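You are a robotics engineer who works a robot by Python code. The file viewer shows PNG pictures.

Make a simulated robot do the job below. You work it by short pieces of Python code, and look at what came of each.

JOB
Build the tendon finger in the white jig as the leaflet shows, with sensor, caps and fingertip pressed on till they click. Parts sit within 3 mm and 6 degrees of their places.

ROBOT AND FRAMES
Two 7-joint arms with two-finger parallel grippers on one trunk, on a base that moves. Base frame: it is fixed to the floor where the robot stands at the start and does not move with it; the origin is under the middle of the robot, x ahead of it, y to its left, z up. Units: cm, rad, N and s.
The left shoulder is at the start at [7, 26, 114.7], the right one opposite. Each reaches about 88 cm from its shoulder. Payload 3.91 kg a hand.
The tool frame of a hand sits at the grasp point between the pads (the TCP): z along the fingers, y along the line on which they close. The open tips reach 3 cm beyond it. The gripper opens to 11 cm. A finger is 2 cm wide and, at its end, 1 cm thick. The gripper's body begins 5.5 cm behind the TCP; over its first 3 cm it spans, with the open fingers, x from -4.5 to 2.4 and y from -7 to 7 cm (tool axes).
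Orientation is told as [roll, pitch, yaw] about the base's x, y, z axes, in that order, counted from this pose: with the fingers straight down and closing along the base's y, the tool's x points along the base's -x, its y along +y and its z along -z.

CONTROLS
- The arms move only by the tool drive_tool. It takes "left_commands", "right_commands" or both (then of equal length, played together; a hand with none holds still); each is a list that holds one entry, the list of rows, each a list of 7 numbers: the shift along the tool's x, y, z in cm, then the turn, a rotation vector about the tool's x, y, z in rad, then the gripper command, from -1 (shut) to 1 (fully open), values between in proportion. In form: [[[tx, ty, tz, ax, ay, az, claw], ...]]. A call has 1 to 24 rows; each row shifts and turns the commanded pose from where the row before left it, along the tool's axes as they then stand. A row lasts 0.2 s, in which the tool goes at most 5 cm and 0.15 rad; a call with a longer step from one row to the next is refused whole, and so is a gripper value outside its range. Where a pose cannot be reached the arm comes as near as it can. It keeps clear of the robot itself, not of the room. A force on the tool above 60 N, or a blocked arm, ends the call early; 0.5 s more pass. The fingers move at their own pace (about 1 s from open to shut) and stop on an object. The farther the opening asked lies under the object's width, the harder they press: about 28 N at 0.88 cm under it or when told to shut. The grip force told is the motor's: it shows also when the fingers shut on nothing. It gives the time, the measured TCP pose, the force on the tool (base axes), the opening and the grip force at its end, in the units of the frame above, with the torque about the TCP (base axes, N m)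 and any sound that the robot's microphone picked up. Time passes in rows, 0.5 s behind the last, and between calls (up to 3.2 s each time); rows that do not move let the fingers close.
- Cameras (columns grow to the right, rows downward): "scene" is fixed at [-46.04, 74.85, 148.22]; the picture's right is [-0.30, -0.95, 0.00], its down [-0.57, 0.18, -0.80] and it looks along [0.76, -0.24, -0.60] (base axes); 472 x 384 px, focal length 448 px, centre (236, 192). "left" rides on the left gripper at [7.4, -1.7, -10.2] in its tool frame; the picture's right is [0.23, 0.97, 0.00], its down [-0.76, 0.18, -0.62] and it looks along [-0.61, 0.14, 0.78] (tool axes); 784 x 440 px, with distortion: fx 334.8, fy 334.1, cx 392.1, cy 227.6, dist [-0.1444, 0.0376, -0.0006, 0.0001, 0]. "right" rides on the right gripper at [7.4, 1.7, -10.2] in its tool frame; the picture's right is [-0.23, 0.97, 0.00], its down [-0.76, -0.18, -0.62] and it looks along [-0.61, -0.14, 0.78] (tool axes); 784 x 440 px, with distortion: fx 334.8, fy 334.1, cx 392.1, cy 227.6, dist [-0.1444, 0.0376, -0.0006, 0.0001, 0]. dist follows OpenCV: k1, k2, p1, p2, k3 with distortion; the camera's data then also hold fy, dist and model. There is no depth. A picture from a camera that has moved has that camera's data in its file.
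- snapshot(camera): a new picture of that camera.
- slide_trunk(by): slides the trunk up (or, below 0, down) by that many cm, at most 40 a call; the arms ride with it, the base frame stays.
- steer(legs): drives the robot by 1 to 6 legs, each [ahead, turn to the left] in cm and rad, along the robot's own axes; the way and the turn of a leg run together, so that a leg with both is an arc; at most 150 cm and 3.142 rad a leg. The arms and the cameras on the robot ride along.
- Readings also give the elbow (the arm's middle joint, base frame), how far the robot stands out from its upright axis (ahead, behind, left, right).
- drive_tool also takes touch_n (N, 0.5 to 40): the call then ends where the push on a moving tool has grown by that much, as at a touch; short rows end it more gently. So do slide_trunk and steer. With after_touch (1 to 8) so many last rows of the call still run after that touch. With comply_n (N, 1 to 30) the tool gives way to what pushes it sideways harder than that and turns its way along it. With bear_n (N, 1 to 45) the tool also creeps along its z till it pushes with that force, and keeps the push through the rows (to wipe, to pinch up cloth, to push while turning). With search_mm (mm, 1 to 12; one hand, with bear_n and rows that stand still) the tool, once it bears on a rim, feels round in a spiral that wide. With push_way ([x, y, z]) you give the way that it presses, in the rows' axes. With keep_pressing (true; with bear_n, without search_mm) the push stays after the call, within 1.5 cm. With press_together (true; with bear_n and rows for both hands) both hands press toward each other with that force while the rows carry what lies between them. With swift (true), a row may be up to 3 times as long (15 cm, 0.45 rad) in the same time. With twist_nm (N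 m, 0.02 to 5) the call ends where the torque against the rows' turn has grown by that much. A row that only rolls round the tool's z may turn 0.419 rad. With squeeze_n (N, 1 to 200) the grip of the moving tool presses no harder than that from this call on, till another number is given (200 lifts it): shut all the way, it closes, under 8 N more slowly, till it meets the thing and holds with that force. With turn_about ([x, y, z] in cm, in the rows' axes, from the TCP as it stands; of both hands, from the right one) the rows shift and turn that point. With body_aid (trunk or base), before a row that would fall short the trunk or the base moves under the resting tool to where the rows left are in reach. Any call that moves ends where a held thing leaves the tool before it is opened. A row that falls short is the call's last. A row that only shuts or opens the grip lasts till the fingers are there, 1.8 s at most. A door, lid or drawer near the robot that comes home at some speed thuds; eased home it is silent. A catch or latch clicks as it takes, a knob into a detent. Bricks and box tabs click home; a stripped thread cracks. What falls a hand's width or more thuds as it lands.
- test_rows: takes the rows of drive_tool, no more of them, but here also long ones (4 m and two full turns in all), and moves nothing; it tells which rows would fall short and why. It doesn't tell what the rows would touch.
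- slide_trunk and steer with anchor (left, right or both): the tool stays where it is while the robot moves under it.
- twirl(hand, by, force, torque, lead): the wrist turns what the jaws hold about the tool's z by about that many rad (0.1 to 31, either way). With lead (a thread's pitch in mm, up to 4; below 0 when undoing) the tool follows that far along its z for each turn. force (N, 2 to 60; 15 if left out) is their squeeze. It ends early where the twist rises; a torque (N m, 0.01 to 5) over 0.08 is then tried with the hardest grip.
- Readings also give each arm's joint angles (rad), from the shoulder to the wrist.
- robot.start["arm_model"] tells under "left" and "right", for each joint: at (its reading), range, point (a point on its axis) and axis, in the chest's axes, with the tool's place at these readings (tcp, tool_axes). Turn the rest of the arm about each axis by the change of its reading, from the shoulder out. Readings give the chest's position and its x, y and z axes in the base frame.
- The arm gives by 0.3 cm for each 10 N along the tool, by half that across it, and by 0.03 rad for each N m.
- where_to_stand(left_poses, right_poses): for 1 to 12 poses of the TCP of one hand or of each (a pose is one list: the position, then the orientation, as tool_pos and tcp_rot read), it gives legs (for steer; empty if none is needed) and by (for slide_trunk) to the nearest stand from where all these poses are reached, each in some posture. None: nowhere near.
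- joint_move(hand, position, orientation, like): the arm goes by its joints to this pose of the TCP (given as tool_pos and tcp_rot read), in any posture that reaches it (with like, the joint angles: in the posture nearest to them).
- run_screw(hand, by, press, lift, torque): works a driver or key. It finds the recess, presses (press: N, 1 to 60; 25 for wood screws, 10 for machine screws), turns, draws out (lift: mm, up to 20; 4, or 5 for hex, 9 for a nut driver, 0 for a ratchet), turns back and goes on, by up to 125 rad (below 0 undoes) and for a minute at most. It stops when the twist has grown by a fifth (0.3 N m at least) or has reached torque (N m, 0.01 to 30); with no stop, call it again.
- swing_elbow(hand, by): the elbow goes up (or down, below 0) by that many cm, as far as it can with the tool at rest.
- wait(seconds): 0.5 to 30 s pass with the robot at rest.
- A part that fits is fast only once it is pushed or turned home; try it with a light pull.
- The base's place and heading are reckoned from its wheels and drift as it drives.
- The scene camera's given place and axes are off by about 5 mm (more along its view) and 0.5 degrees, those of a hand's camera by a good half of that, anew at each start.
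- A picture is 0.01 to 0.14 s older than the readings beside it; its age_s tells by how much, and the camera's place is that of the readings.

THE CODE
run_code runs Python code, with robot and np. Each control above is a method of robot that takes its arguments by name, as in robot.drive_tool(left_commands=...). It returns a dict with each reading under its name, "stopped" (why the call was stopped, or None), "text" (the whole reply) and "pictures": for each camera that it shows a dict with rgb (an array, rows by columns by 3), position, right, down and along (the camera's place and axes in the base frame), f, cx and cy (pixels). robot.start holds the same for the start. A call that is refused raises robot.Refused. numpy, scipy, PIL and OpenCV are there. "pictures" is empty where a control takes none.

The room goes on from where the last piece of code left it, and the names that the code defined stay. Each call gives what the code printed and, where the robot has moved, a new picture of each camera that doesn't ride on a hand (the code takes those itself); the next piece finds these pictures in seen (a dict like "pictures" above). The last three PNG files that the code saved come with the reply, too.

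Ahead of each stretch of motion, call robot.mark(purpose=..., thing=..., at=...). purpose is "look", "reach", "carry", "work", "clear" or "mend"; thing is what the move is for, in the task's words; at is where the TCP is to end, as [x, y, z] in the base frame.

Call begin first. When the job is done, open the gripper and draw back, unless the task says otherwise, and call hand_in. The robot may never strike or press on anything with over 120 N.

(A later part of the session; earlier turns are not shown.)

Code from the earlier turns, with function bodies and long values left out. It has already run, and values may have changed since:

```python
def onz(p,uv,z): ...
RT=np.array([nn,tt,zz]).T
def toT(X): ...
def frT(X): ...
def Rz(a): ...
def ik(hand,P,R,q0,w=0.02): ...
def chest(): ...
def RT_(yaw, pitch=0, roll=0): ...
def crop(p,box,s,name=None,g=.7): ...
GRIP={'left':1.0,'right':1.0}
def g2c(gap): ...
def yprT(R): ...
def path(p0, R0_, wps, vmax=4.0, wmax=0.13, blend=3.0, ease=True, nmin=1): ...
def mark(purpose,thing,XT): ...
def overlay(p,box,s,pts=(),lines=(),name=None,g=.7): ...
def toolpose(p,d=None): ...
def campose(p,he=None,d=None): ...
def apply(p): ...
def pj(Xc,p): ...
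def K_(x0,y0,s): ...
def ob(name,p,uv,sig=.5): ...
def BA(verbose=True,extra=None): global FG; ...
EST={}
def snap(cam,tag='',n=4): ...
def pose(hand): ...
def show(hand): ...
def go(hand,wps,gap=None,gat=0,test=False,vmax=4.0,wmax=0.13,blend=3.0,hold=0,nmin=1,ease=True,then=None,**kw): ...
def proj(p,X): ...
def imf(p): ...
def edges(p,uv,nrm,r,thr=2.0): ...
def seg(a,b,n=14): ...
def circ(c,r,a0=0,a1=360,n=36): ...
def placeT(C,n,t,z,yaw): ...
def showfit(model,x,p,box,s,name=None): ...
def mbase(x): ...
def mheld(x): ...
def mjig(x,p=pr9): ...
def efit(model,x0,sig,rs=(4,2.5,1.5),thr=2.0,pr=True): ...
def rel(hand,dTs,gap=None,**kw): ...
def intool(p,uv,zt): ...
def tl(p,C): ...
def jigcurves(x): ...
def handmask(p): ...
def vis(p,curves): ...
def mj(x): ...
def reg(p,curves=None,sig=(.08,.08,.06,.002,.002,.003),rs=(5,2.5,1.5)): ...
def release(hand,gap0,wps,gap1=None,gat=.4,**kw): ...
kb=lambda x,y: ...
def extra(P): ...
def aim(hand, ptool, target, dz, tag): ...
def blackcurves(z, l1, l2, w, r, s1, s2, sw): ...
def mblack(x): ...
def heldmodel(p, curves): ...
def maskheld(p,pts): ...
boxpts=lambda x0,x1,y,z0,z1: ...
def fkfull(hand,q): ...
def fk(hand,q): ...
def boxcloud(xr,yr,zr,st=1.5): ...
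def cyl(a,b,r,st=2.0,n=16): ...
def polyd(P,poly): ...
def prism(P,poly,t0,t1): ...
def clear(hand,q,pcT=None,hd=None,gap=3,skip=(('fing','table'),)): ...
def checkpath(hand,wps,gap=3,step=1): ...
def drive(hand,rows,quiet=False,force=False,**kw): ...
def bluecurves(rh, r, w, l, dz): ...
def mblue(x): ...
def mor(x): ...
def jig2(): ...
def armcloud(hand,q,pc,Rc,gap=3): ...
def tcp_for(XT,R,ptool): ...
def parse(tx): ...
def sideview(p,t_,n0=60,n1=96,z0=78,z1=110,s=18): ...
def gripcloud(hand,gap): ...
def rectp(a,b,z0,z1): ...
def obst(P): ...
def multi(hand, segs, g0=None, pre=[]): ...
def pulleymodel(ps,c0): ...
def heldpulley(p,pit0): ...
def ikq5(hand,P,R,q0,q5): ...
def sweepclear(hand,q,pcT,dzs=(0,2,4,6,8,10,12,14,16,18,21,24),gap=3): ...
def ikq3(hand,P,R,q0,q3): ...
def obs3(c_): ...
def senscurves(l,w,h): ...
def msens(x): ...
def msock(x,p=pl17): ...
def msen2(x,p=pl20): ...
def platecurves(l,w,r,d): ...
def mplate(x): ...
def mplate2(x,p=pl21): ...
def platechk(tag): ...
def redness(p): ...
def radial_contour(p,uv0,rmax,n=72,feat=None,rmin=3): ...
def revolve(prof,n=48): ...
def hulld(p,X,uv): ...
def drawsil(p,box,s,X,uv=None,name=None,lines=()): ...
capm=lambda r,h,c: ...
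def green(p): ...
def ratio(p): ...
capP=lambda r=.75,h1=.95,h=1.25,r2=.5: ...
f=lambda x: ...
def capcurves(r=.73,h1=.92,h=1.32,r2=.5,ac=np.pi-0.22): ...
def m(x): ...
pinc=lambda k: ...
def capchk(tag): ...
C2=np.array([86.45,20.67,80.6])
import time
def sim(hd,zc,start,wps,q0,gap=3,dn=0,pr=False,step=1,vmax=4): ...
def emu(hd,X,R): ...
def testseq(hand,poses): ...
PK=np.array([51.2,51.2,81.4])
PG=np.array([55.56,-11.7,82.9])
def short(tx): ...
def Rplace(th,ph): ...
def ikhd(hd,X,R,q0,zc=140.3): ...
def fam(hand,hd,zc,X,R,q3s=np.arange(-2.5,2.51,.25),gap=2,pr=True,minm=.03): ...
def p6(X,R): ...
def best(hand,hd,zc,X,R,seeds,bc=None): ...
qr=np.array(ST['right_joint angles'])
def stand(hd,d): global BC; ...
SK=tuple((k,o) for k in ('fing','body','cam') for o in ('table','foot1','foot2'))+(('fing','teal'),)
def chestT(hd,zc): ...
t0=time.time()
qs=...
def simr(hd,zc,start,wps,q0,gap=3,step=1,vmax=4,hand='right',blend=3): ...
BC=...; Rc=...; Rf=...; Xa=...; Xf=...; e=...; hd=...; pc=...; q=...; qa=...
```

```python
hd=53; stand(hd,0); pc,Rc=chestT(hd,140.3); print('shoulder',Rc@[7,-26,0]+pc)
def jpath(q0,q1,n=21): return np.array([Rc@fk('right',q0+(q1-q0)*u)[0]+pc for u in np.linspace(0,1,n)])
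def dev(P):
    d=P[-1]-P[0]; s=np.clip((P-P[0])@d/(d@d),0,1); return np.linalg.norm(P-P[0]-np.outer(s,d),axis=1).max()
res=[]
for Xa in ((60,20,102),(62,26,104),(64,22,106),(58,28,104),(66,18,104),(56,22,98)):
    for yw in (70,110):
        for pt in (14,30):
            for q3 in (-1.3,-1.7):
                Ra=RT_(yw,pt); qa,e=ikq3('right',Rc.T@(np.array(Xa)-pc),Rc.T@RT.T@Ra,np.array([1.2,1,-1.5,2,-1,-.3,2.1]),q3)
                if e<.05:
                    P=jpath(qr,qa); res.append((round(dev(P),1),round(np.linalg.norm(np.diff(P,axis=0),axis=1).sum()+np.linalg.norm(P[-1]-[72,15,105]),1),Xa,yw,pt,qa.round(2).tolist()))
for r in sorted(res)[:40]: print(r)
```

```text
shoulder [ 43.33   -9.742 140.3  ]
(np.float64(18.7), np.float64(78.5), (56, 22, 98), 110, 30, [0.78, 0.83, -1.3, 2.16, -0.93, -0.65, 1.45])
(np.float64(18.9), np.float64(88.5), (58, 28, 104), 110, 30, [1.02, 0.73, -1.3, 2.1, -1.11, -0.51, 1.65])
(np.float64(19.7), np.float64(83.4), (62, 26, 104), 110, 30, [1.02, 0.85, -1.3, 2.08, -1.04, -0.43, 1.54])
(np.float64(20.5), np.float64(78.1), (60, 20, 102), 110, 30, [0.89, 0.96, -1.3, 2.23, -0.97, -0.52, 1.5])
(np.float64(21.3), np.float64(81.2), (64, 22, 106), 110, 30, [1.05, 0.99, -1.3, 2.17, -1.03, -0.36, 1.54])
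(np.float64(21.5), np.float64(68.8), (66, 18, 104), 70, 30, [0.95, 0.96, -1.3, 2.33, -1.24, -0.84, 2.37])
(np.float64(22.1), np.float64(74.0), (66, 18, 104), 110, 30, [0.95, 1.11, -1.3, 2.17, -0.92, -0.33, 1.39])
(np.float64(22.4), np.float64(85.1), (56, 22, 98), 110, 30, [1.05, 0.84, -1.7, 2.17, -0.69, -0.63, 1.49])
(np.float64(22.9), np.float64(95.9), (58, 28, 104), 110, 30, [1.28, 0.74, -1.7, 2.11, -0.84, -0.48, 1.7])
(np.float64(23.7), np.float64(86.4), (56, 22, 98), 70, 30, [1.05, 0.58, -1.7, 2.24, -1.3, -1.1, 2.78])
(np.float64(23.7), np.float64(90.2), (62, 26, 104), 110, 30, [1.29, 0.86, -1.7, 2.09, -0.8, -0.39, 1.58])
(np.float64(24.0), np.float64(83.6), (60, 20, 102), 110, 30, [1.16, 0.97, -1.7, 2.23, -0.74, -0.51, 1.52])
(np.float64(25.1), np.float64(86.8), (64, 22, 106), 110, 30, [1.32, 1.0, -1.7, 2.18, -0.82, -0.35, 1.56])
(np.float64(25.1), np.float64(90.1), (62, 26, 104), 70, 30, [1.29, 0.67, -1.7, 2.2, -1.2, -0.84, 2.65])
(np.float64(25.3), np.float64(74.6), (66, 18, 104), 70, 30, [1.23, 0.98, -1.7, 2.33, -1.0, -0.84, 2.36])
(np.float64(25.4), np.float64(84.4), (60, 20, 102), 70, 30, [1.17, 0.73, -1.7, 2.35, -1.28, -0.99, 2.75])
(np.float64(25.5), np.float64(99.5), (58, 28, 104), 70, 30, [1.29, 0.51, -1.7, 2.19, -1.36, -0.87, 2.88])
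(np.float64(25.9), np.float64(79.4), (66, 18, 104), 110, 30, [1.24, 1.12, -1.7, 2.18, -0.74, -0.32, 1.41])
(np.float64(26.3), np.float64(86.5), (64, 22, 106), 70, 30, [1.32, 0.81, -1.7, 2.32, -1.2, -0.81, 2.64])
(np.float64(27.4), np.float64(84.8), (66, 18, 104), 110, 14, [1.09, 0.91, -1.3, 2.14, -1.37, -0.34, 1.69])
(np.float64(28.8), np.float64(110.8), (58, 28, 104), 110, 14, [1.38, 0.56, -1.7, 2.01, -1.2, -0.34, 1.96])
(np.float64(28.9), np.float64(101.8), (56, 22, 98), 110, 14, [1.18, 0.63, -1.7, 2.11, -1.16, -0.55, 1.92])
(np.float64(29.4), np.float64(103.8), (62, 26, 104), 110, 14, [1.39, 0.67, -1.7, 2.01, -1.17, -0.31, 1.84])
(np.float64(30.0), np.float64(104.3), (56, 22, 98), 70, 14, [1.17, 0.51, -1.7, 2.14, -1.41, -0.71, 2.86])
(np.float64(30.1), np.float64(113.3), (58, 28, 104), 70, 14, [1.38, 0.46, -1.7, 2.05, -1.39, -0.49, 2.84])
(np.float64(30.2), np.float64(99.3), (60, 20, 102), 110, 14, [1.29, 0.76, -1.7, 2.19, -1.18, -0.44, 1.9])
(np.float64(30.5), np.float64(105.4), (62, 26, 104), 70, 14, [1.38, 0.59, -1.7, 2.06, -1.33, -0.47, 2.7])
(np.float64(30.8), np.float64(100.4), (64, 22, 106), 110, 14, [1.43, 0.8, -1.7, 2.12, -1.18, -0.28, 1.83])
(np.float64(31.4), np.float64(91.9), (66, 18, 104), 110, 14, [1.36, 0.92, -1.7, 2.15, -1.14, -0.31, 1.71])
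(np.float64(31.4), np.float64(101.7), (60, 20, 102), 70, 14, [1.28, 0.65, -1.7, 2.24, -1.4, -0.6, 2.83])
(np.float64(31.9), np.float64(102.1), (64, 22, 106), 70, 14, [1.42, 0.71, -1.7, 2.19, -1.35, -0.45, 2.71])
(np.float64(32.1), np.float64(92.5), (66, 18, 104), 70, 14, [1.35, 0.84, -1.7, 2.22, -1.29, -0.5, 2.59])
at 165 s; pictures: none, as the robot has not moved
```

```python
res=[]
for Xa in ((62,20,102),(66,18,104),(69,17,105)):
    for yw in (70,90,110):
        for pt in (35,45):
            for q3 in (-1.5,):
                Ra=RT_(yw,pt); qa,e=ikq3('right',Rc.T@(np.array(Xa)-pc),Rc.T@RT.T@Ra,np.array([1.2,1,-1.5,2,-1,-.3,2.1]),q3)
                if e<.05:
                    P=jpath(qr,qa); res.append((float(round(dev(P),1)),float(round(np.linalg.norm(np.diff(P,axis=0),axis=1).sum()+np.linalg.norm(P[-1]-[72,15,105]),1)),Xa,yw,pt,qa.round(2).tolist()))
for r in sorted(res): print(r)
Xa=np.array([69,17,105.]); Ra=RT_(90,45); qa,e=ikq3('right',Rc.T@(np.array(Xa)-pc),Rc.T@RT.T@Ra,np.array([1.2,1,-1.5,2,-1,-.3,2.1]),-1.5)
for u in np.linspace(0,1,9):
    q=qr+(qa-qr)*u; P_,R_,pts=fk('right',q); print((Rc@P_+pc).round(1),(Rc@R_)[:,2].round(2),(Rc@pts[3]+pc).round(0),clear('right',q,pc,hd,8)[:2])
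q=simr(hd,140.3,(Xa,Ra),[((86,16.5,105),RT_(42,8)),((86,17.5,95),Rf),(Xf+[0,0,5],None),(Xf,None)],qa)
```

```text
(8.7, 45.3, (62, 20, 102), 70, 45, [0.64, 1.0, -1.5, 2.34, 0.12, -1.12, 1.2])
(12.0, 47.5, (66, 18, 104), 70, 45, [0.76, 1.14, -1.5, 2.35, -0.11, -1.0, 1.44])
(13.4, 57.8, (62, 20, 102), 90, 45, [0.76, 1.1, -1.5, 2.27, -0.2, -0.72, 1.25])
(14.0, 48.6, (69, 17, 105), 70, 45, [0.82, 1.22, -1.5, 2.33, -0.2, -0.89, 1.51])
(15.4, 57.4, (66, 18, 104), 90, 45, [0.83, 1.22, -1.5, 2.27, -0.25, -0.59, 1.3])
(16.9, 57.2, (69, 17, 105), 90, 45, [0.88, 1.29, -1.5, 2.23, -0.29, -0.48, 1.32])
(17.7, 69.3, (62, 20, 102), 110, 45, [0.86, 1.13, -1.5, 2.17, -0.38, -0.34, 1.11])
(18.5, 68.5, (62, 20, 102), 90, 35, [0.94, 1.02, -1.5, 2.28, -0.68, -0.76, 1.67])
(19.4, 67.8, (66, 18, 104), 110, 45, [0.92, 1.24, -1.5, 2.15, -0.41, -0.2, 1.12])
(19.4, 68.1, (62, 20, 102), 70, 35, [0.97, 0.87, -1.5, 2.33, -1.04, -1.06, 2.33])
(20.2, 66.7, (66, 18, 104), 90, 35, [1.0, 1.15, -1.5, 2.28, -0.67, -0.62, 1.63])
(20.3, 64.3, (66, 18, 104), 70, 35, [1.02, 1.04, -1.5, 2.35, -0.9, -0.93, 2.16])
(20.7, 66.9, (69, 17, 105), 110, 45, [0.96, 1.29, -1.5, 2.1, -0.44, -0.1, 1.11])
(20.8, 75.4, (62, 20, 102), 110, 35, [0.98, 1.06, -1.5, 2.19, -0.68, -0.43, 1.33])
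(21.0, 62.1, (69, 17, 105), 70, 35, [1.04, 1.13, -1.5, 2.32, -0.82, -0.83, 2.05])
(21.4, 65.5, (69, 17, 105), 90, 35, [1.04, 1.22, -1.5, 2.24, -0.66, -0.51, 1.58])
(22.4, 73.4, (66, 18, 104), 110, 35, [1.04, 1.17, -1.5, 2.17, -0.69, -0.3, 1.3])
(23.6, 72.0, (69, 17, 105), 110, 35, [1.08, 1.22, -1.5, 2.13, -0.7, -0.2, 1.26])
[50.3  9.5 91.9] [-0.14  0.45 -0.88] [ 32. -14. 104.] [(14.0, 'fing', 'leaf2'), (14.1, 'fing', 'foot2')]
[57.9 15.3 95.4] [ 0.09  0.45 -0.89] [ 40. -14. 103.] [(7.4, 'fing', 'leaf1'), (11.9, 'fing', 'leaf2')]
[ 63.4  21.4 100.9] [ 0.32  0.54 -0.78] [ 49. -13. 103.] [(4.3, 'fing', 'leaf1'), (10.0, 'body', 'leaf1')]
[ 65.8  26.7 106.9] [ 0.43  0.67 -0.6 ] [ 57. -12. 105.] [(5.7, 'fing', 'leaf1'), (10.4, 'body', 'leaf1')]
[ 65.6  30.3 111.2] [ 0.41  0.8  -0.43] [ 64. -12. 109.] [(8.4, 'elbow', 'leaf2'), (8.7, 'fing', 'leaf1')]
[ 64.6  31.5 112.6] [ 0.3   0.89 -0.36] [ 70. -13. 114.] [(7.7, 'elbow', 'leaf2'), (9.6, 'fore', 'leaf2')]
[ 64.4  29.7 111.2] [ 0.16  0.9  -0.4 ] [ 75. -15. 120.] [(7.9, 'elbow', 'leaf2'), (9.3, 'fing', 'leaf1')]
[ 66.1  24.9 108.1] [ 0.05  0.84 -0.54] [ 77. -19. 126.] [(5.6, 'fing', 'leaf1'), (7.3, 'body', 'leaf1')]
[ 69.  17. 105.] [ 0.    0.71 -0.71] [ 78. -23. 132.] [(2.5, 'fing', 'leaf1'), (6.4, 'body', 'leaf2')]
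[ 69.  17. 105.] [90. 45.  0.] e0.0 [ 0.88  1.29 -1.5   2.23 -0.29 -0.48  1.32] [ 78. -23. 132.] [(4.2, 'fing', 'leaf1'), (6.4, 'body', 'leaf2')]
[ 70.  17. 105.] [86. 43.  1.] e0.0 [ 0.91  1.28 -1.49  2.22 -0.36 -0.49  1.41] [ 78. -22. 132.] [(3.5, 'fing', 'leaf1'), (5.7, 'body', 'leaf2')]
[ 72.1  16.9 105. ] [80. 38.  3.] e0.0 [ 0.99  1.27 -1.48  2.19 -0.53 -0.51  1.6 ] [ 79. -21. 133.] [(2.7, 'fing', 'leaf1'), (4.4, 'body', 'leaf2')]
[ 74.1  16.8 105. ] [73. 34.  4.] e0.0 [ 1.06  1.24 -1.47  2.15 -0.69 -0.5   1.78] [ 79. -20. 133.] [(2.9, 'fing', 'leaf1'), (3.2, 'body', 'leaf2')]
[ 76.2  16.8 105. ] [68. 29.  4.] e0.0 [ 1.12  1.2  -1.47  2.09 -0.84 -0.47  1.94] [ 80. -18. 133.] [(2.1, 'fing', 'leaf1'), (2.2, 'body', 'leaf2')]
[ 78.3  16.7 105. ] [62. 25.  4.] e0.0 [ 1.18  1.16 -1.47  2.01 -0.97 -0.43  2.07] [ 80. -17. 134.] [(2.0, 'fing', 'leaf1'), (2.1, 'body', 'leaf2')]
[ 80.3  16.7 105. ] [57. 20.  4.] e0.0 [ 1.22  1.12 -1.47  1.92 -1.09 -0.38  2.18] [ 80. -15. 134.] [(2.5, 'fing', 'leaf1'), (2.9, 'body', 'leaf2')]
[ 82.4  16.6 105. ] [51. 16.  3.] e0.0 [ 1.27  1.07 -1.48  1.81 -1.19 -0.33  2.26] [ 81. -13. 134.] [(3.5, 'fing', 'leaf1'), (3.9, 'body', 'leaf2')]
[ 84.6  16.6 104.7] [46. 11.  1.] e0.0 [ 1.3   1.01 -1.49  1.67 -1.27 -0.27  2.3 ] [ 81. -11. 134.] [(4.3, 'body', 'back'), (4.6, 'body', 'leaf1')]
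[ 85.8  16.7 103.3] [42.  8.  0.] e0.0 [ 1.3   0.96 -1.5   1.55 -1.3  -0.25  2.32] [ 81.  -9. 134.] [(3.1, 'body', 'back'), (3.8, 'body', 'leaf1')]
[ 86.   17.  100.2] [41.  8.  0.] e0.0 [ 1.24  0.93 -1.52  1.48 -1.23 -0.27  2.28] [ 80.  -8. 132.] [(3.0, 'body', 'back'), (3.0, 'body', 'leaf1')]
[86.  17.4 96.3] [40.  8.  0.] e0.0 [ 1.18  0.89 -1.54  1.4  -1.14 -0.28  2.24] [ 80.  -7. 130.] [(2.6, 'body', 'leaf1'), (2.6, 'cam', 'leaf2')]
[86.1 18.5 92.6] [40.  8.  0.] e0.0 [ 1.13  0.82 -1.56  1.28 -1.06 -0.27  2.19] [ 79.  -5. 128.] [(3.0, 'body', 'back'), (3.1, 'cam', 'leaf2')]
[86.1 20.  88.9] [40.  8.  0.] e0.0 [ 1.09  0.74 -1.59  1.12 -0.98 -0.25  2.12] [ 78.  -2. 126.] [(2.9, 'body', 'back'), (3.2, 'j5', 'back')]
[86.2 20.4 85.2] [40.  8.  0.] e0.0 [ 1.04  0.66 -1.61  0.98 -0.9  -0.2   2.06] [ 76.  -1. 124.] [(2.9, 'body', 'back'), (3.2, 'j6', 'leaf1')]
[86.2 20.4 83.3] [40.  8.  0.] e0.0 [ 1.01  0.62 -1.63  0.89 -0.86 -0.17  2.03] [ 76.   0. 123.] [(2.4, 'j5', 'leaf1'), (2.9, 'body', 'back')]
at 165 s; pictures: none, as the robot has not moved
```

```python
mark('clear','red cap',(49,20,90.5))
g=GRIP['left']
rows=multi('left',[([((55.6,0.9,90.8),None),((49,20,90.5),RT_(-80))],dict(vmax=4,blend=1.5),None)],g0=3.0,pre=[[0,0,-.35,0,0,0,g],[0,0,-.3,0,0,0,g],[0,0,0,0,0,0,g2c(3.0)]])
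drive('left',rows)
pr=snap('right','pr59'); pr59=pr; crop(pr,(340,130,540,290),6,'b.png',0.8)
p=snap('left','pl35'); crop(p,(0,0,784,440),2,'a.png',.8)
```

```text
t=168.1 left T [49.33 19.95 90.44] ypr [-80.3   0.1  -0.4] F [ 0.6 -0.2  0.6] M [-0.01 -0.01  0.06] gap 2.99 gf 0.0 | q [-0.08  0.32 -0.67  2.11  0.65 -1.91 -1.32] elb [ 25.  36. 104.] zc 140.38 stop: None []
at 168 s; pictures: scene, b.png, a.png
```

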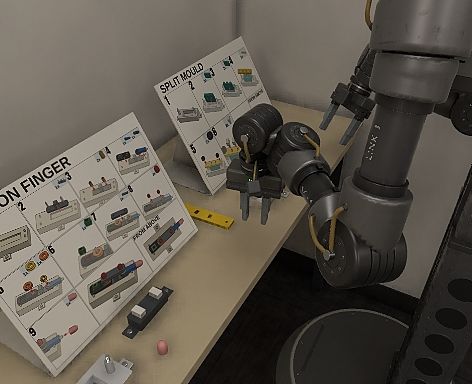

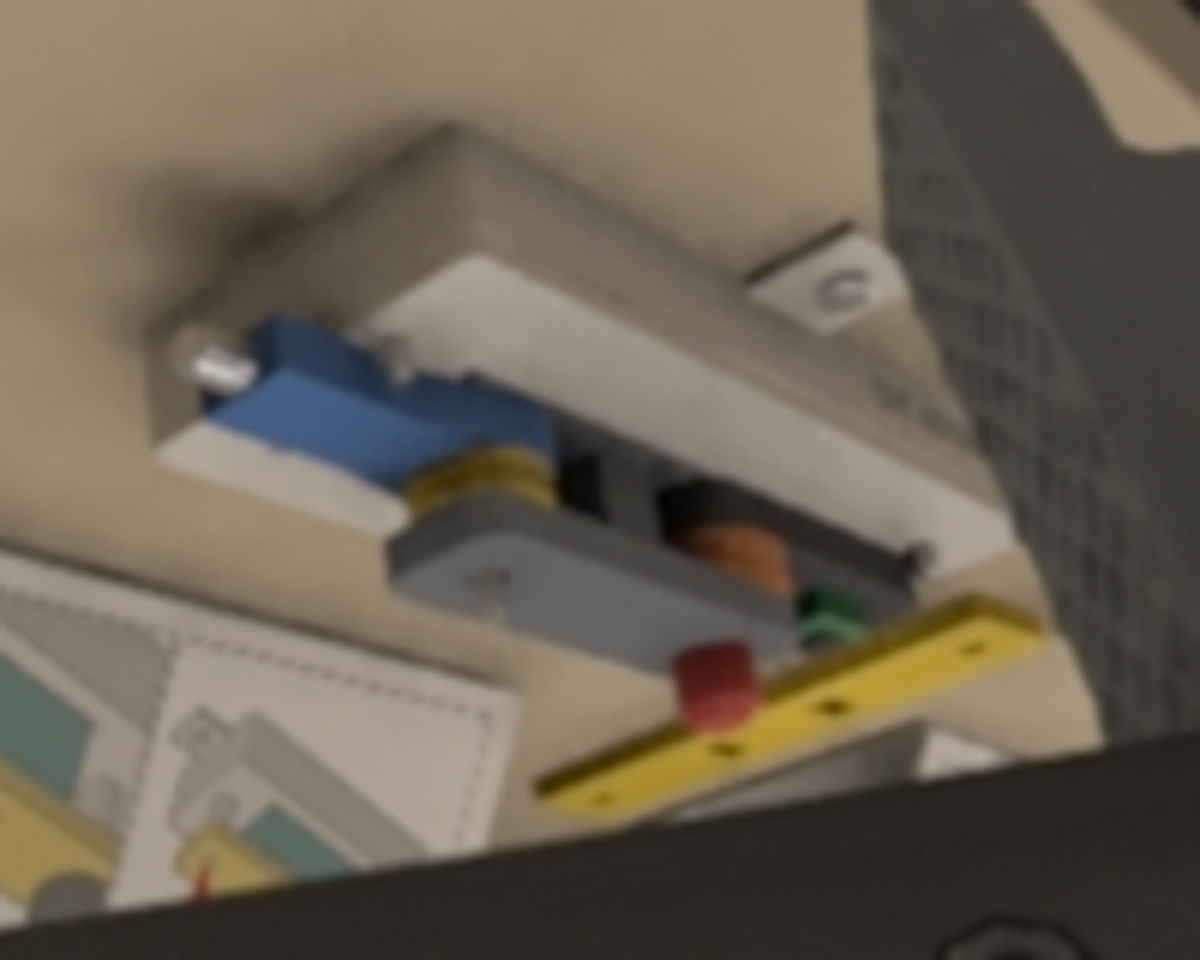

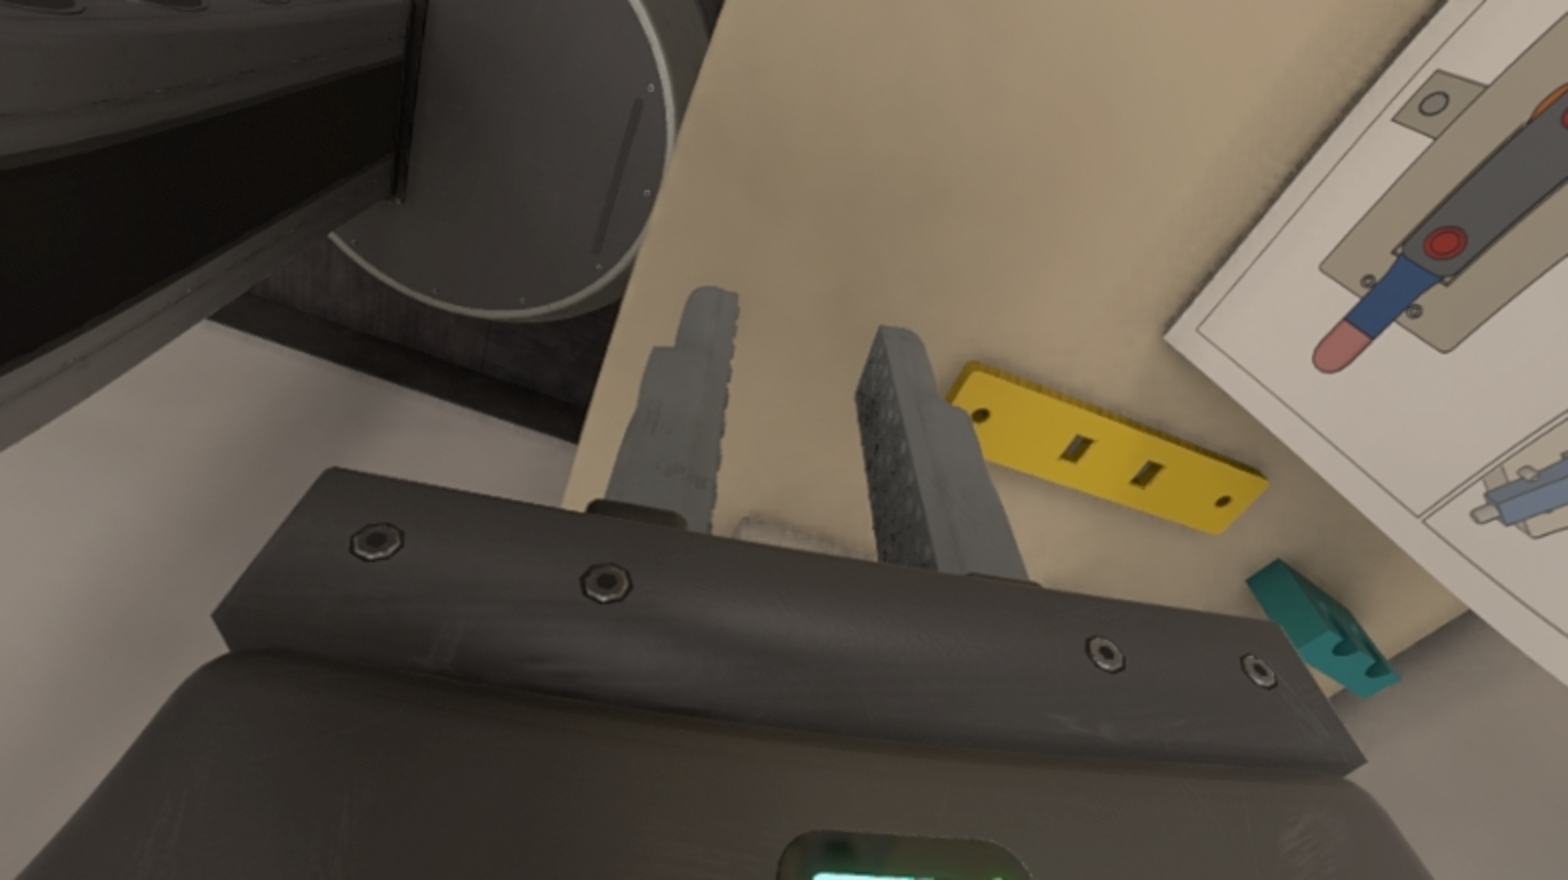

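```python
mark('reach','red cap',Xf)
ST=robot.steer(legs=[[0,float(np.radians(53))]]); EST.clear(); show('right'); show('left'); print(ST['robot x, y, heading'],toT(chest()[0]))
pr=snap('right','pr60'); pr60=pr; crop(pr,(0,0,784,440),2,'b.png',0.8)
p=snap('left','pl36'); crop(p,(0,0,784,440),1,'a.png',.8)
```

```text
t=171.7 right T [50.45  9.21 91.97] ypr [108.3  28.   -0.4] F [-0.1 -1.   0.3] M [0.01 0.02 0.03] gap 7.95 gf 0.1 | q [-0.36 -0.09 -0.18  2.28  1.43 -1.78 -2.23] elb [ 34. -16. 104.] zc 140.4 stop: None []
t=171.7 left T [20.92 36.68 90.34] ypr [-27.2   0.   -0.4] F [0.3 0.2 0. ] M [ 0.05 -0.02  0.05] gap 2.99 gf 0.1 | q [-0.08  0.32 -0.67  2.11  0.65 -1.91 -1.32] elb [ -7.  27. 104.] zc 140.4 stop: None []
[13.09, 12.68, 1.683] [ 18.405   0.001 140.4  ]
at 172 s; pictures: scene, b.png, a.png
```

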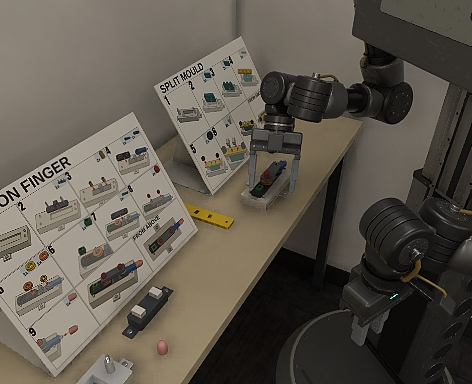

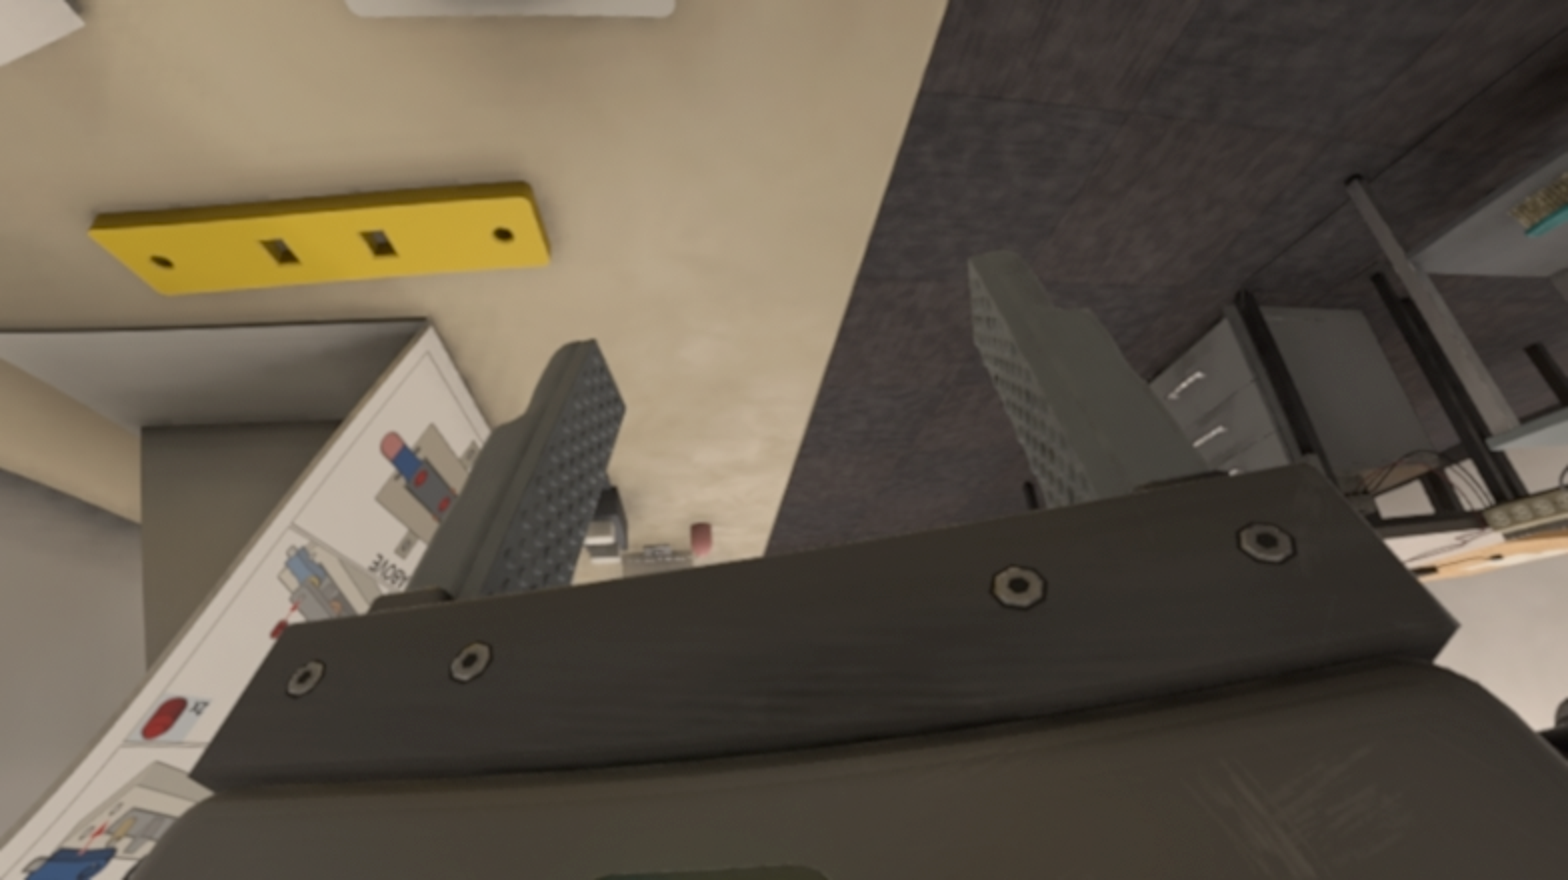

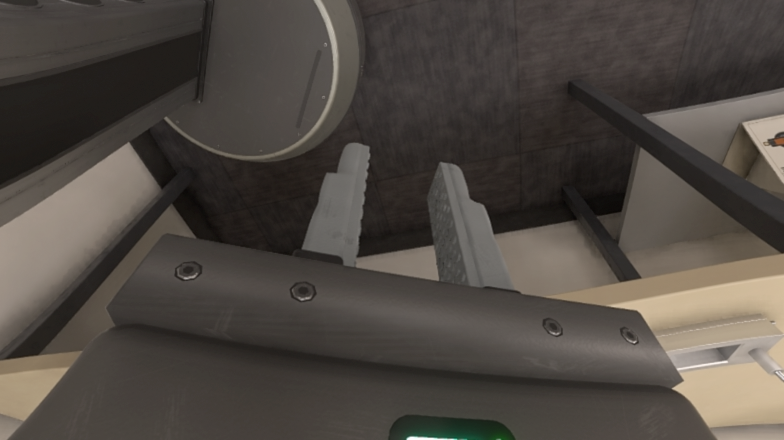

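```python
q35={k:v for k,v in p.items() if k not in ('tp0','tR0','d')}
q35['tp']=frT([49.33,19.95,90.44]); q35['tR']=RT_(-80.3,0.1,-0.4); q35['tp0']=q35['tp'].copy(); q35['tR0']=q35['tR'].copy(); q35['d']=np.zeros(6); apply(q35)
h2=lambda u,v:((u+.5)/2-.5,(v+.5)/2-.5)
for z in (80.6,80.8):
  for a,b in (((981,415),(503,234)),((1077,448),(379,243)),((1148,474),(281,251)),((1223,501),(162,262))):
    print(z,toT(onz(q35,h2(*a),z)),toT(onz(pr60,h2(*b),z)))
print(toT(onz(q35,h2(1165,340),80.3)),toT(onz(pr60,h2(428,320),80.3)))
print('pink',toT(onz(pr60,h2(701,524),80)))
overlay(pr60,(0,0,784,440),2,pts=[frT((51.2,51.2,80))],lines=[np.array([frT(x) for x in np.linspace((52,7.67,82.3),(59.2,7.67,82.3),9)]),np.array([frT(x) for x in np.linspace((62.3,21.8,80),(73,21.8,98),9)]),np.array([frT(x) for x in np.linspace((44.2,5,80),(44.2,55,80),19)]),np.array([frT(x) for x in np.linspace((92,32,80),(92,55,80),19)])],name='a.png')
```

```text
80.6 [58.242 16.538 80.6  ] [58.347 16.607 80.6  ]
80.6 [62.642 16.759 80.6  ] [62.763 16.801 80.6  ]
80.6 [66.332 16.893 80.6  ] [66.37  16.952 80.6  ]
80.6 [70.683 17.09  80.6  ] [70.882 17.214 80.6  ]
80.8 [58.122 16.638 80.8  ] [58.274 16.393 80.8  ]
80.8 [62.479 16.857 80.8  ] [62.638 16.585 80.8  ]
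80.8 [66.133 16.99  80.8  ] [66.202 16.735 80.8  ]
80.8 [70.441 17.185 80.8  ] [70.661 16.993 80.8  ]
[62.813 21.922 80.3  ] [62.804 21.825 80.3  ]
pink [51.431 50.955 80.   ]
at 172 s; pictures: a.png
```

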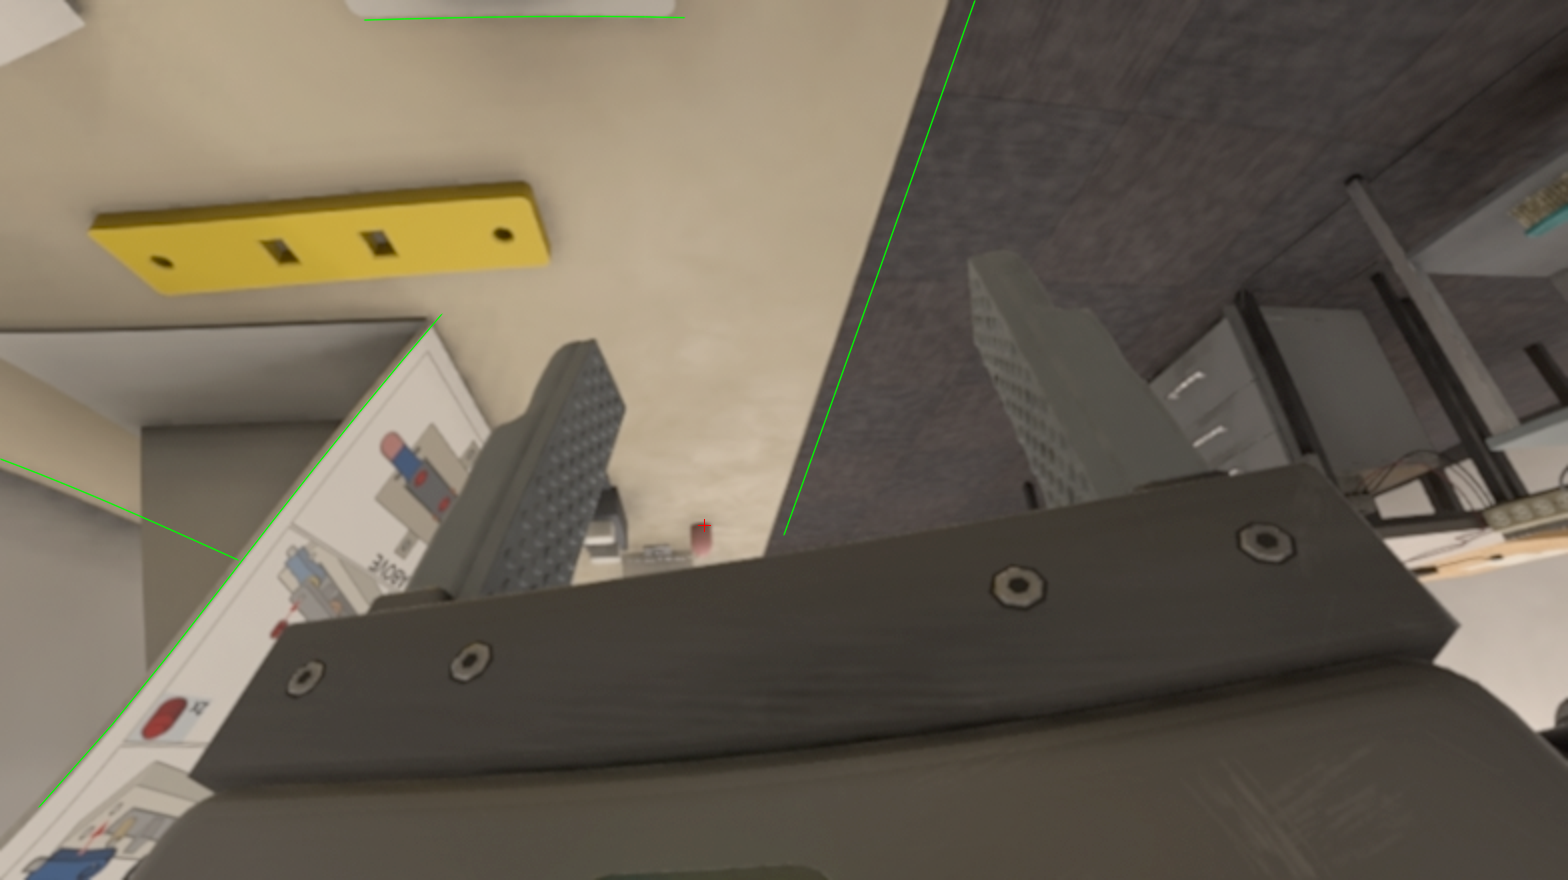

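```python
pl36=p
L_=lambda a,b,n=15:np.array([frT(x) for x in np.linspace(a,b,n)])
overlay(pl36,(340,150,660,310),5,lines=[L_((94,-20,0),(94,90,0)),L_((92.3,-20,0),(92.3,90,0))],name='a.png',g=.45)
qr=np.array(ST['right_joint angles']); pcb,Rcb=chest(); pc=toT(pcb); Rc=RT.T@Rcb; hd=np.degrees(np.arctan2(Rc[1,0],Rc[0,0])); BC=np.r_[(pc-Rc@[.2,-.2,0])[:2],0]; print(hd,BC)
Xa=np.array([63,17.5,103.5]); Ra=RT_(72,43); qa,e=ikq3('right',Rc.T@(np.array(Xa)-pc),Rc.T@RT.T@Ra,np.array([.7,1,-1.5,2.3,0,-1,1.3]),-1.6); print(qa,e,dev(jpath(qr,qa)))
for u in np.linspace(0,1,9):
    q=qr+(qa-qr)*u; P_,R_,pts=fk('right',q); print((Rc@P_+pc).round(1),(Rc@R_)[:,2].round(2),(Rc@pts[3]+pc).round(0),q[4:].round(1),clear('right',q,pc,hd,8)[:2])
q=simr(hd,140.3,(Xa,Ra),[((86,16.5,106),RT_(42,8)),((86,17.5,95),Rf),(Xf+[0,0,5],None),(Xf,None)],qa,step=2)
```

```text
53.08063114436494 [18.125 -0.039  0.   ]
[ 0.802  1.094 -1.6    2.39  -0.103 -1.07   1.441] 5.017663522264462e-12 11.432869717313157
[50.4  9.2 92. ] [-0.14  0.45 -0.88] [ 34. -16. 104.] [ 1.4 -1.8 -2.2] [(14.0, 'fing', 'foot2'), (14.0, 'fing', 'leaf2')]
[55.1 14.9 95.5] [-0.01  0.46 -0.89] [ 41. -15. 103.] [ 1.2 -1.7 -1.8] [(9.7, 'fing', 'leaf1'), (13.6, 'fing', 'leaf2')]
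[58.3 20.  99.7] [ 0.14  0.51 -0.85] [ 49. -14. 103.] [ 1.  -1.6 -1.3] [(7.7, 'fing', 'leaf1'), (12.6, 'body', 'leaf1')]
[ 59.7  24.  103.8] [ 0.25  0.59 -0.77] [ 56. -13. 105.] [ 0.9 -1.5 -0.9] [(8.6, 'fing', 'leaf1'), (12.9, 'body', 'leaf1')]
[ 59.8  26.6 106.8] [ 0.3   0.67 -0.68] [ 62. -12. 107.] [ 0.7 -1.4 -0.4] [(9.5, 'elbow', 'leaf2'), (10.2, 'fing', 'leaf1')]
[ 59.4  27.4 108.1] [ 0.29  0.73 -0.61] [ 68. -12. 111.] [ 0.5 -1.3  0.1] [(7.2, 'elbow', 'leaf2'), (10.9, 'fore', 'leaf2')]
[ 59.5  26.1 107.6] [ 0.26  0.75 -0.6 ] [ 72. -13. 116.] [ 0.3 -1.2  0.5] [(7.7, 'elbow', 'leaf2'), (9.5, 'fore', 'leaf2')]
[ 60.7  22.9 105.8] [ 0.23  0.73 -0.65] [ 76. -15. 121.] [ 0.1 -1.2  1. ] [(8.3, 'elbow', 'leaf2'), (8.4, 'fing', 'leaf1')]
[ 63.   17.5 103.5] [ 0.21  0.65 -0.73] [ 78. -18. 126.] [-0.1 -1.1  1.4] [(6.3, 'fing', 'leaf1'), (9.0, 'elbow', 'back')]
[ 63.   17.5 103.5] [72. 43. -0.] e0.0 [ 0.81  1.09 -1.6   2.39 -0.11 -1.07  1.45] [ 78. -18. 126.] [(7.9, 'fing', 'leaf1'), (9.0, 'elbow', 'back')]
[ 68.6  17.3 104.1] [64. 35.  2.] e0.0 [ 1.18  1.08 -1.71  2.31 -0.76 -0.88  2.19] [ 80. -14. 132.] [(4.3, 'fing', 'leaf1'), (7.3, 'elbow', 'back')]
[ 76.1  16.9 104.9] [54. 23.  2.] e0.0 [ 1.35  1.07 -1.69  2.09 -1.04 -0.54  2.42] [ 81. -13. 135.] [(1.6, 'fing', 'leaf1'), (3.7, 'body', 'leaf2')]
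[ 83.6  16.6 105.7] [45. 12.  1.] e0.0 [ 1.44  1.01 -1.69  1.74 -1.22 -0.25  2.41] [ 81. -10. 137.] [(4.4, 'fing', 'leaf1'), (5.0, 'body', 'leaf1')]
[ 86.   17.  100.6] [41.  8.  0.] e0.0 [ 1.37  0.92 -1.72  1.51 -1.15 -0.2   2.34] [ 81.  -7. 135.] [(3.0, 'body', 'back'), (3.0, 'body', 'leaf1')]
[86.1 18.4 92.9] [40.  8.  0.] e0.0 [ 1.23  0.81 -1.76  1.3  -0.98 -0.2   2.27] [ 80.  -4. 130.] [(3.0, 'body', 'back'), (3.1, 'cam', 'leaf2')]
[86.2 20.4 85.3] [40.  8.  0.] e0.0 [ 1.11  0.65 -1.79  0.99 -0.83 -0.13  2.16] [ 77.   0. 125.] [(2.9, 'body', 'back'), (3.1, 'j5', 'leaf1')]
[86.2 20.4 83.3] [40.  8.  0.] e0.0 [ 1.07  0.61 -1.81  0.91 -0.8  -0.1   2.13] [ 76.   1. 124.] [(2.0, 'j5', 'leaf1'), (2.9, 'body', 'back')]
at 172 s; pictures: a.png
```

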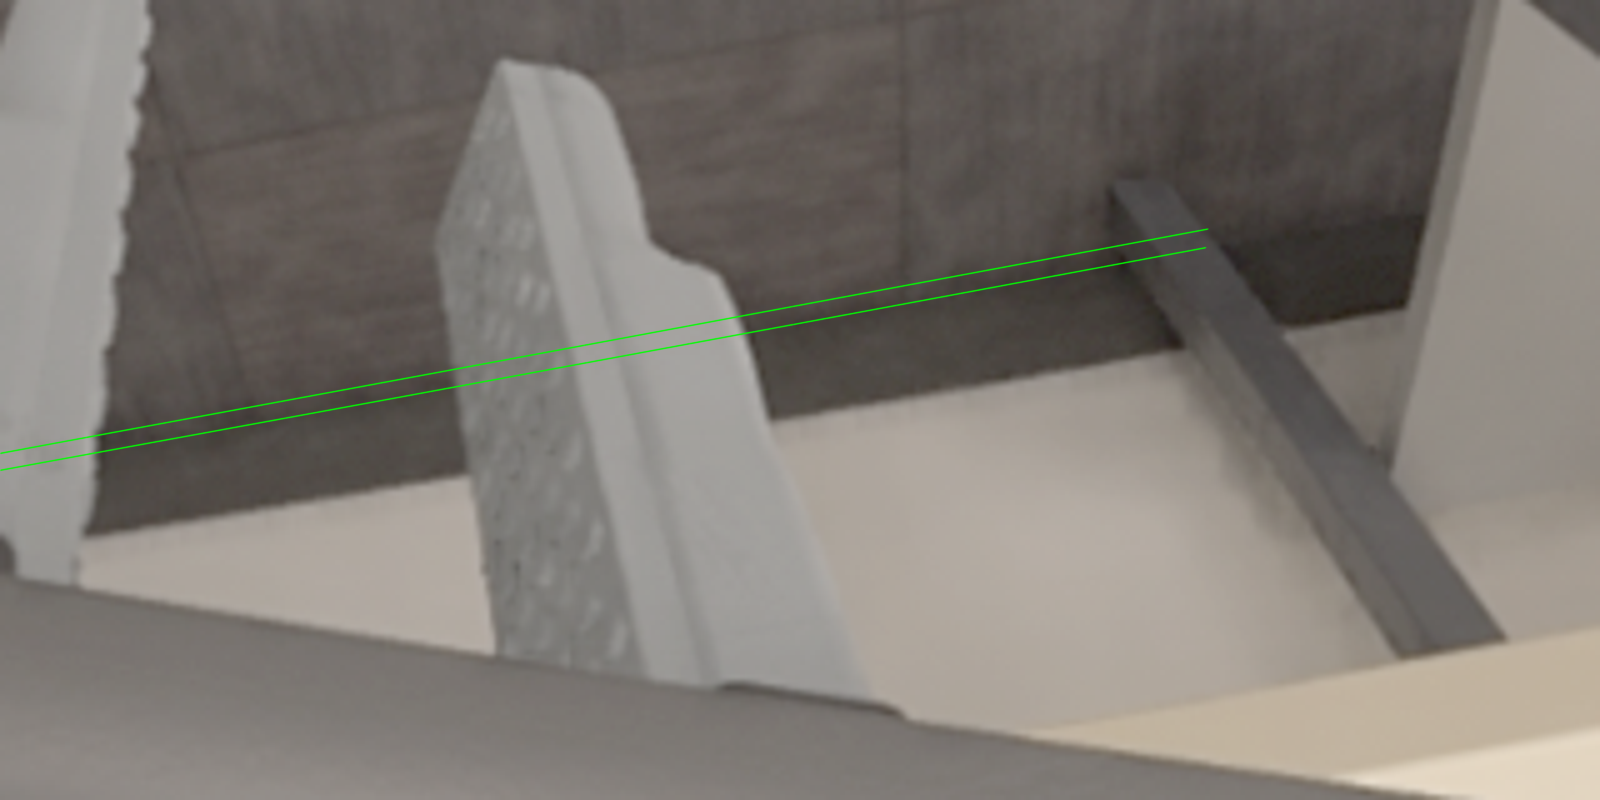

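```python
v=p6(Xa,Ra)
ST=robot.joint_move(hand='right',position=v[:3],orientation=v[3:],like=[float(a) for a in qa]); EST.clear(); show('right')
pr=snap('right','pr61'); pr61=pr
LE=[L_((62.5,21.8,80),(77.7,21.8,106.7)),L_((77.7,21.8,106.7),(77.7,40,106.7))]
overlay(pr,(0,0,784,440),2,pts=[frT(C2)],lines=LE,name='b.png',g=.8)
```

```text
t=176.1 right T [ 63.04  17.44 103.44] ypr [71.6 43.1  0.3] F [ 0.2 -0.5 -0.8] M [ 0.01 -0.01  0.01] gap 7.95 gf 0.1 | q [ 0.8   1.09 -1.6   2.39 -0.1  -1.06  1.44] elb [ 78. -18. 126.] zc 140.39 stop: None []
at 176 s; pictures: scene, b.png
```

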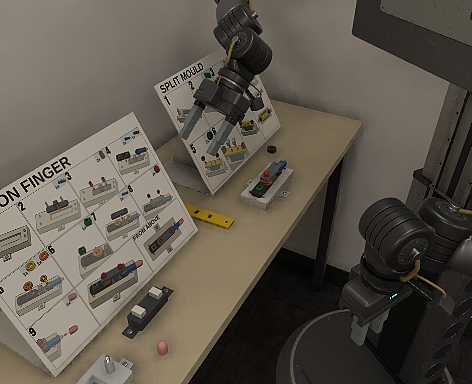

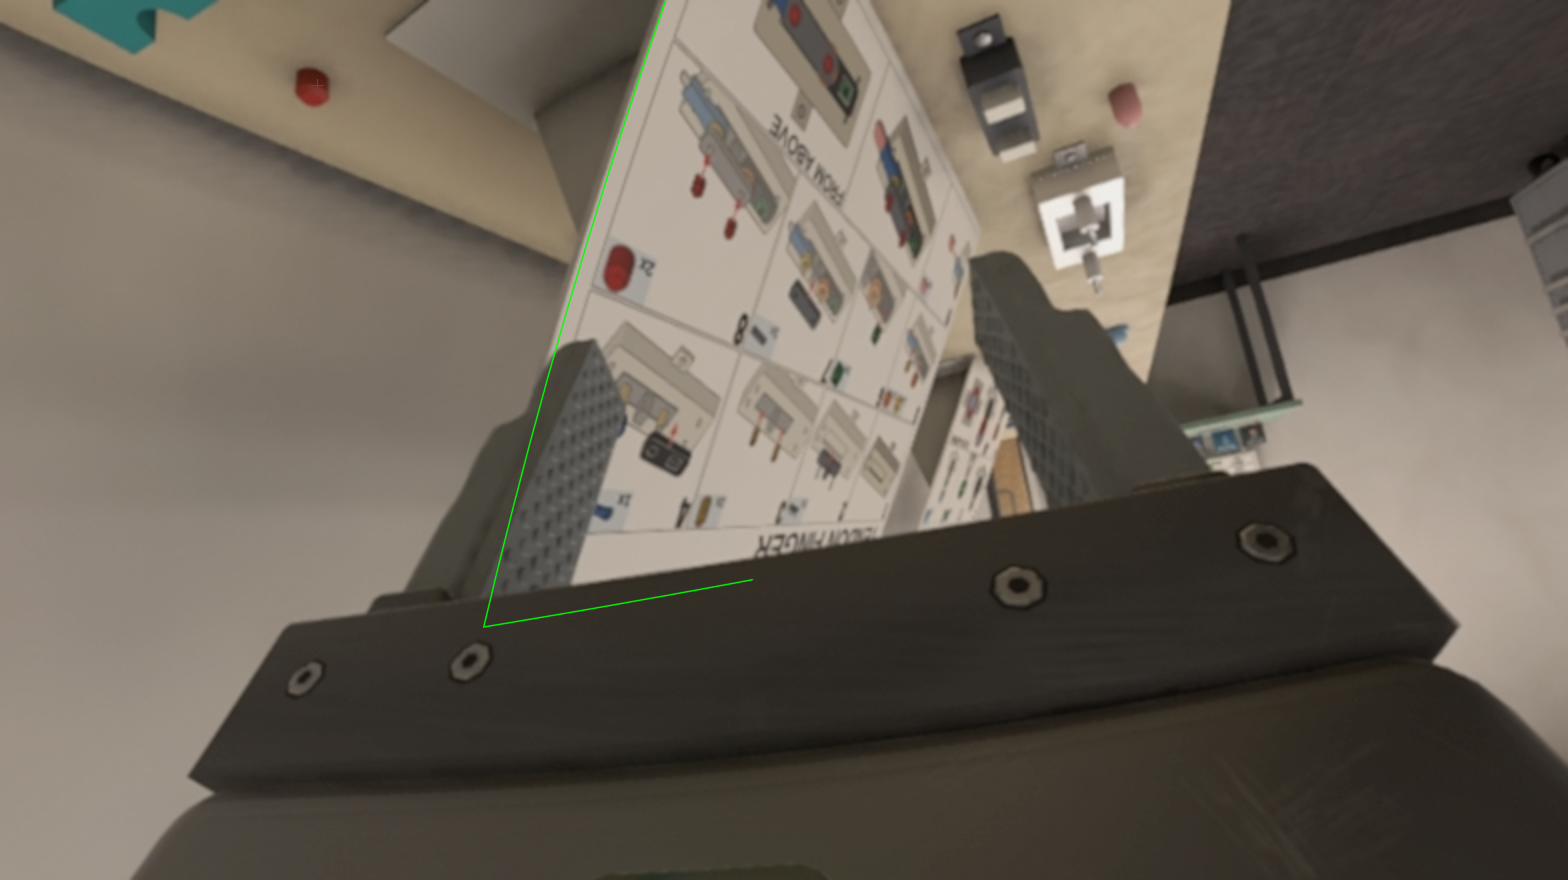

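```python
print(toT(onz(pr61,h2(312,87),80.62)))
ps=snap('scene','sc2')
overlay(ps,(100,0,320,240),5,lines=LE+[L_((66.1,9.1,80),(81.3,9.1,106.7)),L_((81.3,9.1,106.7),(81.3,-33.1,106.7))],name='a.png',g=.9)
qn=np.array(ST['right_joint angles']); Pn,Rn=pose('right')
wps=[((73,15,106.3),RT_(58,25)),((85.6,16.5,106.3),RT_(42,8)),((85.9,16.8,102),None)]
q=simr(hd,140.39,(toT(Pn),Rn),wps,qn,gap=4,blend=2)
go('right',wps,gap=3.2,blend=2,test=True)
```

```text
[86.704 20.561 80.62 ]
[ 63.   17.4 103.4] [72. 43.  0.] e0.0 [ 0.79  1.1  -1.6   2.39 -0.09 -1.07  1.43] [ 78. -18. 126.] [(7.5, 'fing', 'leaf1'), (9.1, 'elbow', 'back')]
[ 64.5  17.1 103.9] [69. 40.  1.] e0.0 [ 0.98  1.1  -1.68  2.39 -0.38 -1.04  1.77] [ 79. -16. 129.] [(6.7, 'fing', 'leaf1'), (8.0, 'elbow', 'back')]
[ 67.5  16.3 104.7] [65. 35.  1.] e0.0 [ 1.21  1.08 -1.75  2.36 -0.78 -0.93  2.23] [ 80. -14. 133.] [(5.7, 'fing', 'leaf1'), (7.2, 'elbow', 'back')]
[ 70.5  15.6 105.6] [61. 30.  1.] e0.0 [ 1.34  1.08 -1.77  2.31 -0.99 -0.78  2.44] [ 81. -13. 135.] [(5.5, 'fing', 'leaf1'), (7.0, 'elbow', 'back')]
[ 73.7  15.2 106.2] [57. 24.  0.] e0.0 [ 1.41  1.08 -1.76  2.23 -1.09 -0.62  2.51] [ 81. -13. 137.] [(4.5, 'fing', 'leaf1'), (5.0, 'fing', 'leaf2')]
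[ 77.2  15.5 106.3] [52. 19.  1.] e0.0 [ 1.45  1.07 -1.75  2.08 -1.14 -0.46  2.51] [ 81. -13. 137.] [(2.9, 'fing', 'leaf1'), (3.6, 'fing', 'leaf2')]
[ 80.8  15.9 106.3] [48. 14.  1.] e0.0 [ 1.48  1.04 -1.74  1.9  -1.18 -0.32  2.48] [ 81. -11. 138.] [(2.7, 'fing', 'leaf1'), (3.5, 'fing', 'leaf2')]
[ 84.4  16.4 106.2] [43. 10.  0.] e0.0 [ 1.5   0.99 -1.74  1.7  -1.23 -0.19  2.43] [ 81.  -9. 138.] [(4.6, 'body', 'back'), (4.7, 'fing', 'leaf1')]
[ 85.8  16.7 103.8] [42.  8.  0.] e0.0 [ 1.46  0.95 -1.76  1.58 -1.19 -0.17  2.38] [ 81.  -8. 137.] [(3.2, 'body', 'back'), (4.1, 'body', 'leaf1')]
[ 85.9  16.8 102. ] [42.  8.  0.] e0.0 [ 1.42  0.94 -1.77  1.54 -1.15 -0.18  2.35] [ 81.  -8. 136.] [(3.1, 'body', 'back'), (3.2, 'body', 'leaf1')]
9 every row is in reach
at 176 s; pictures: scene, a.png
```

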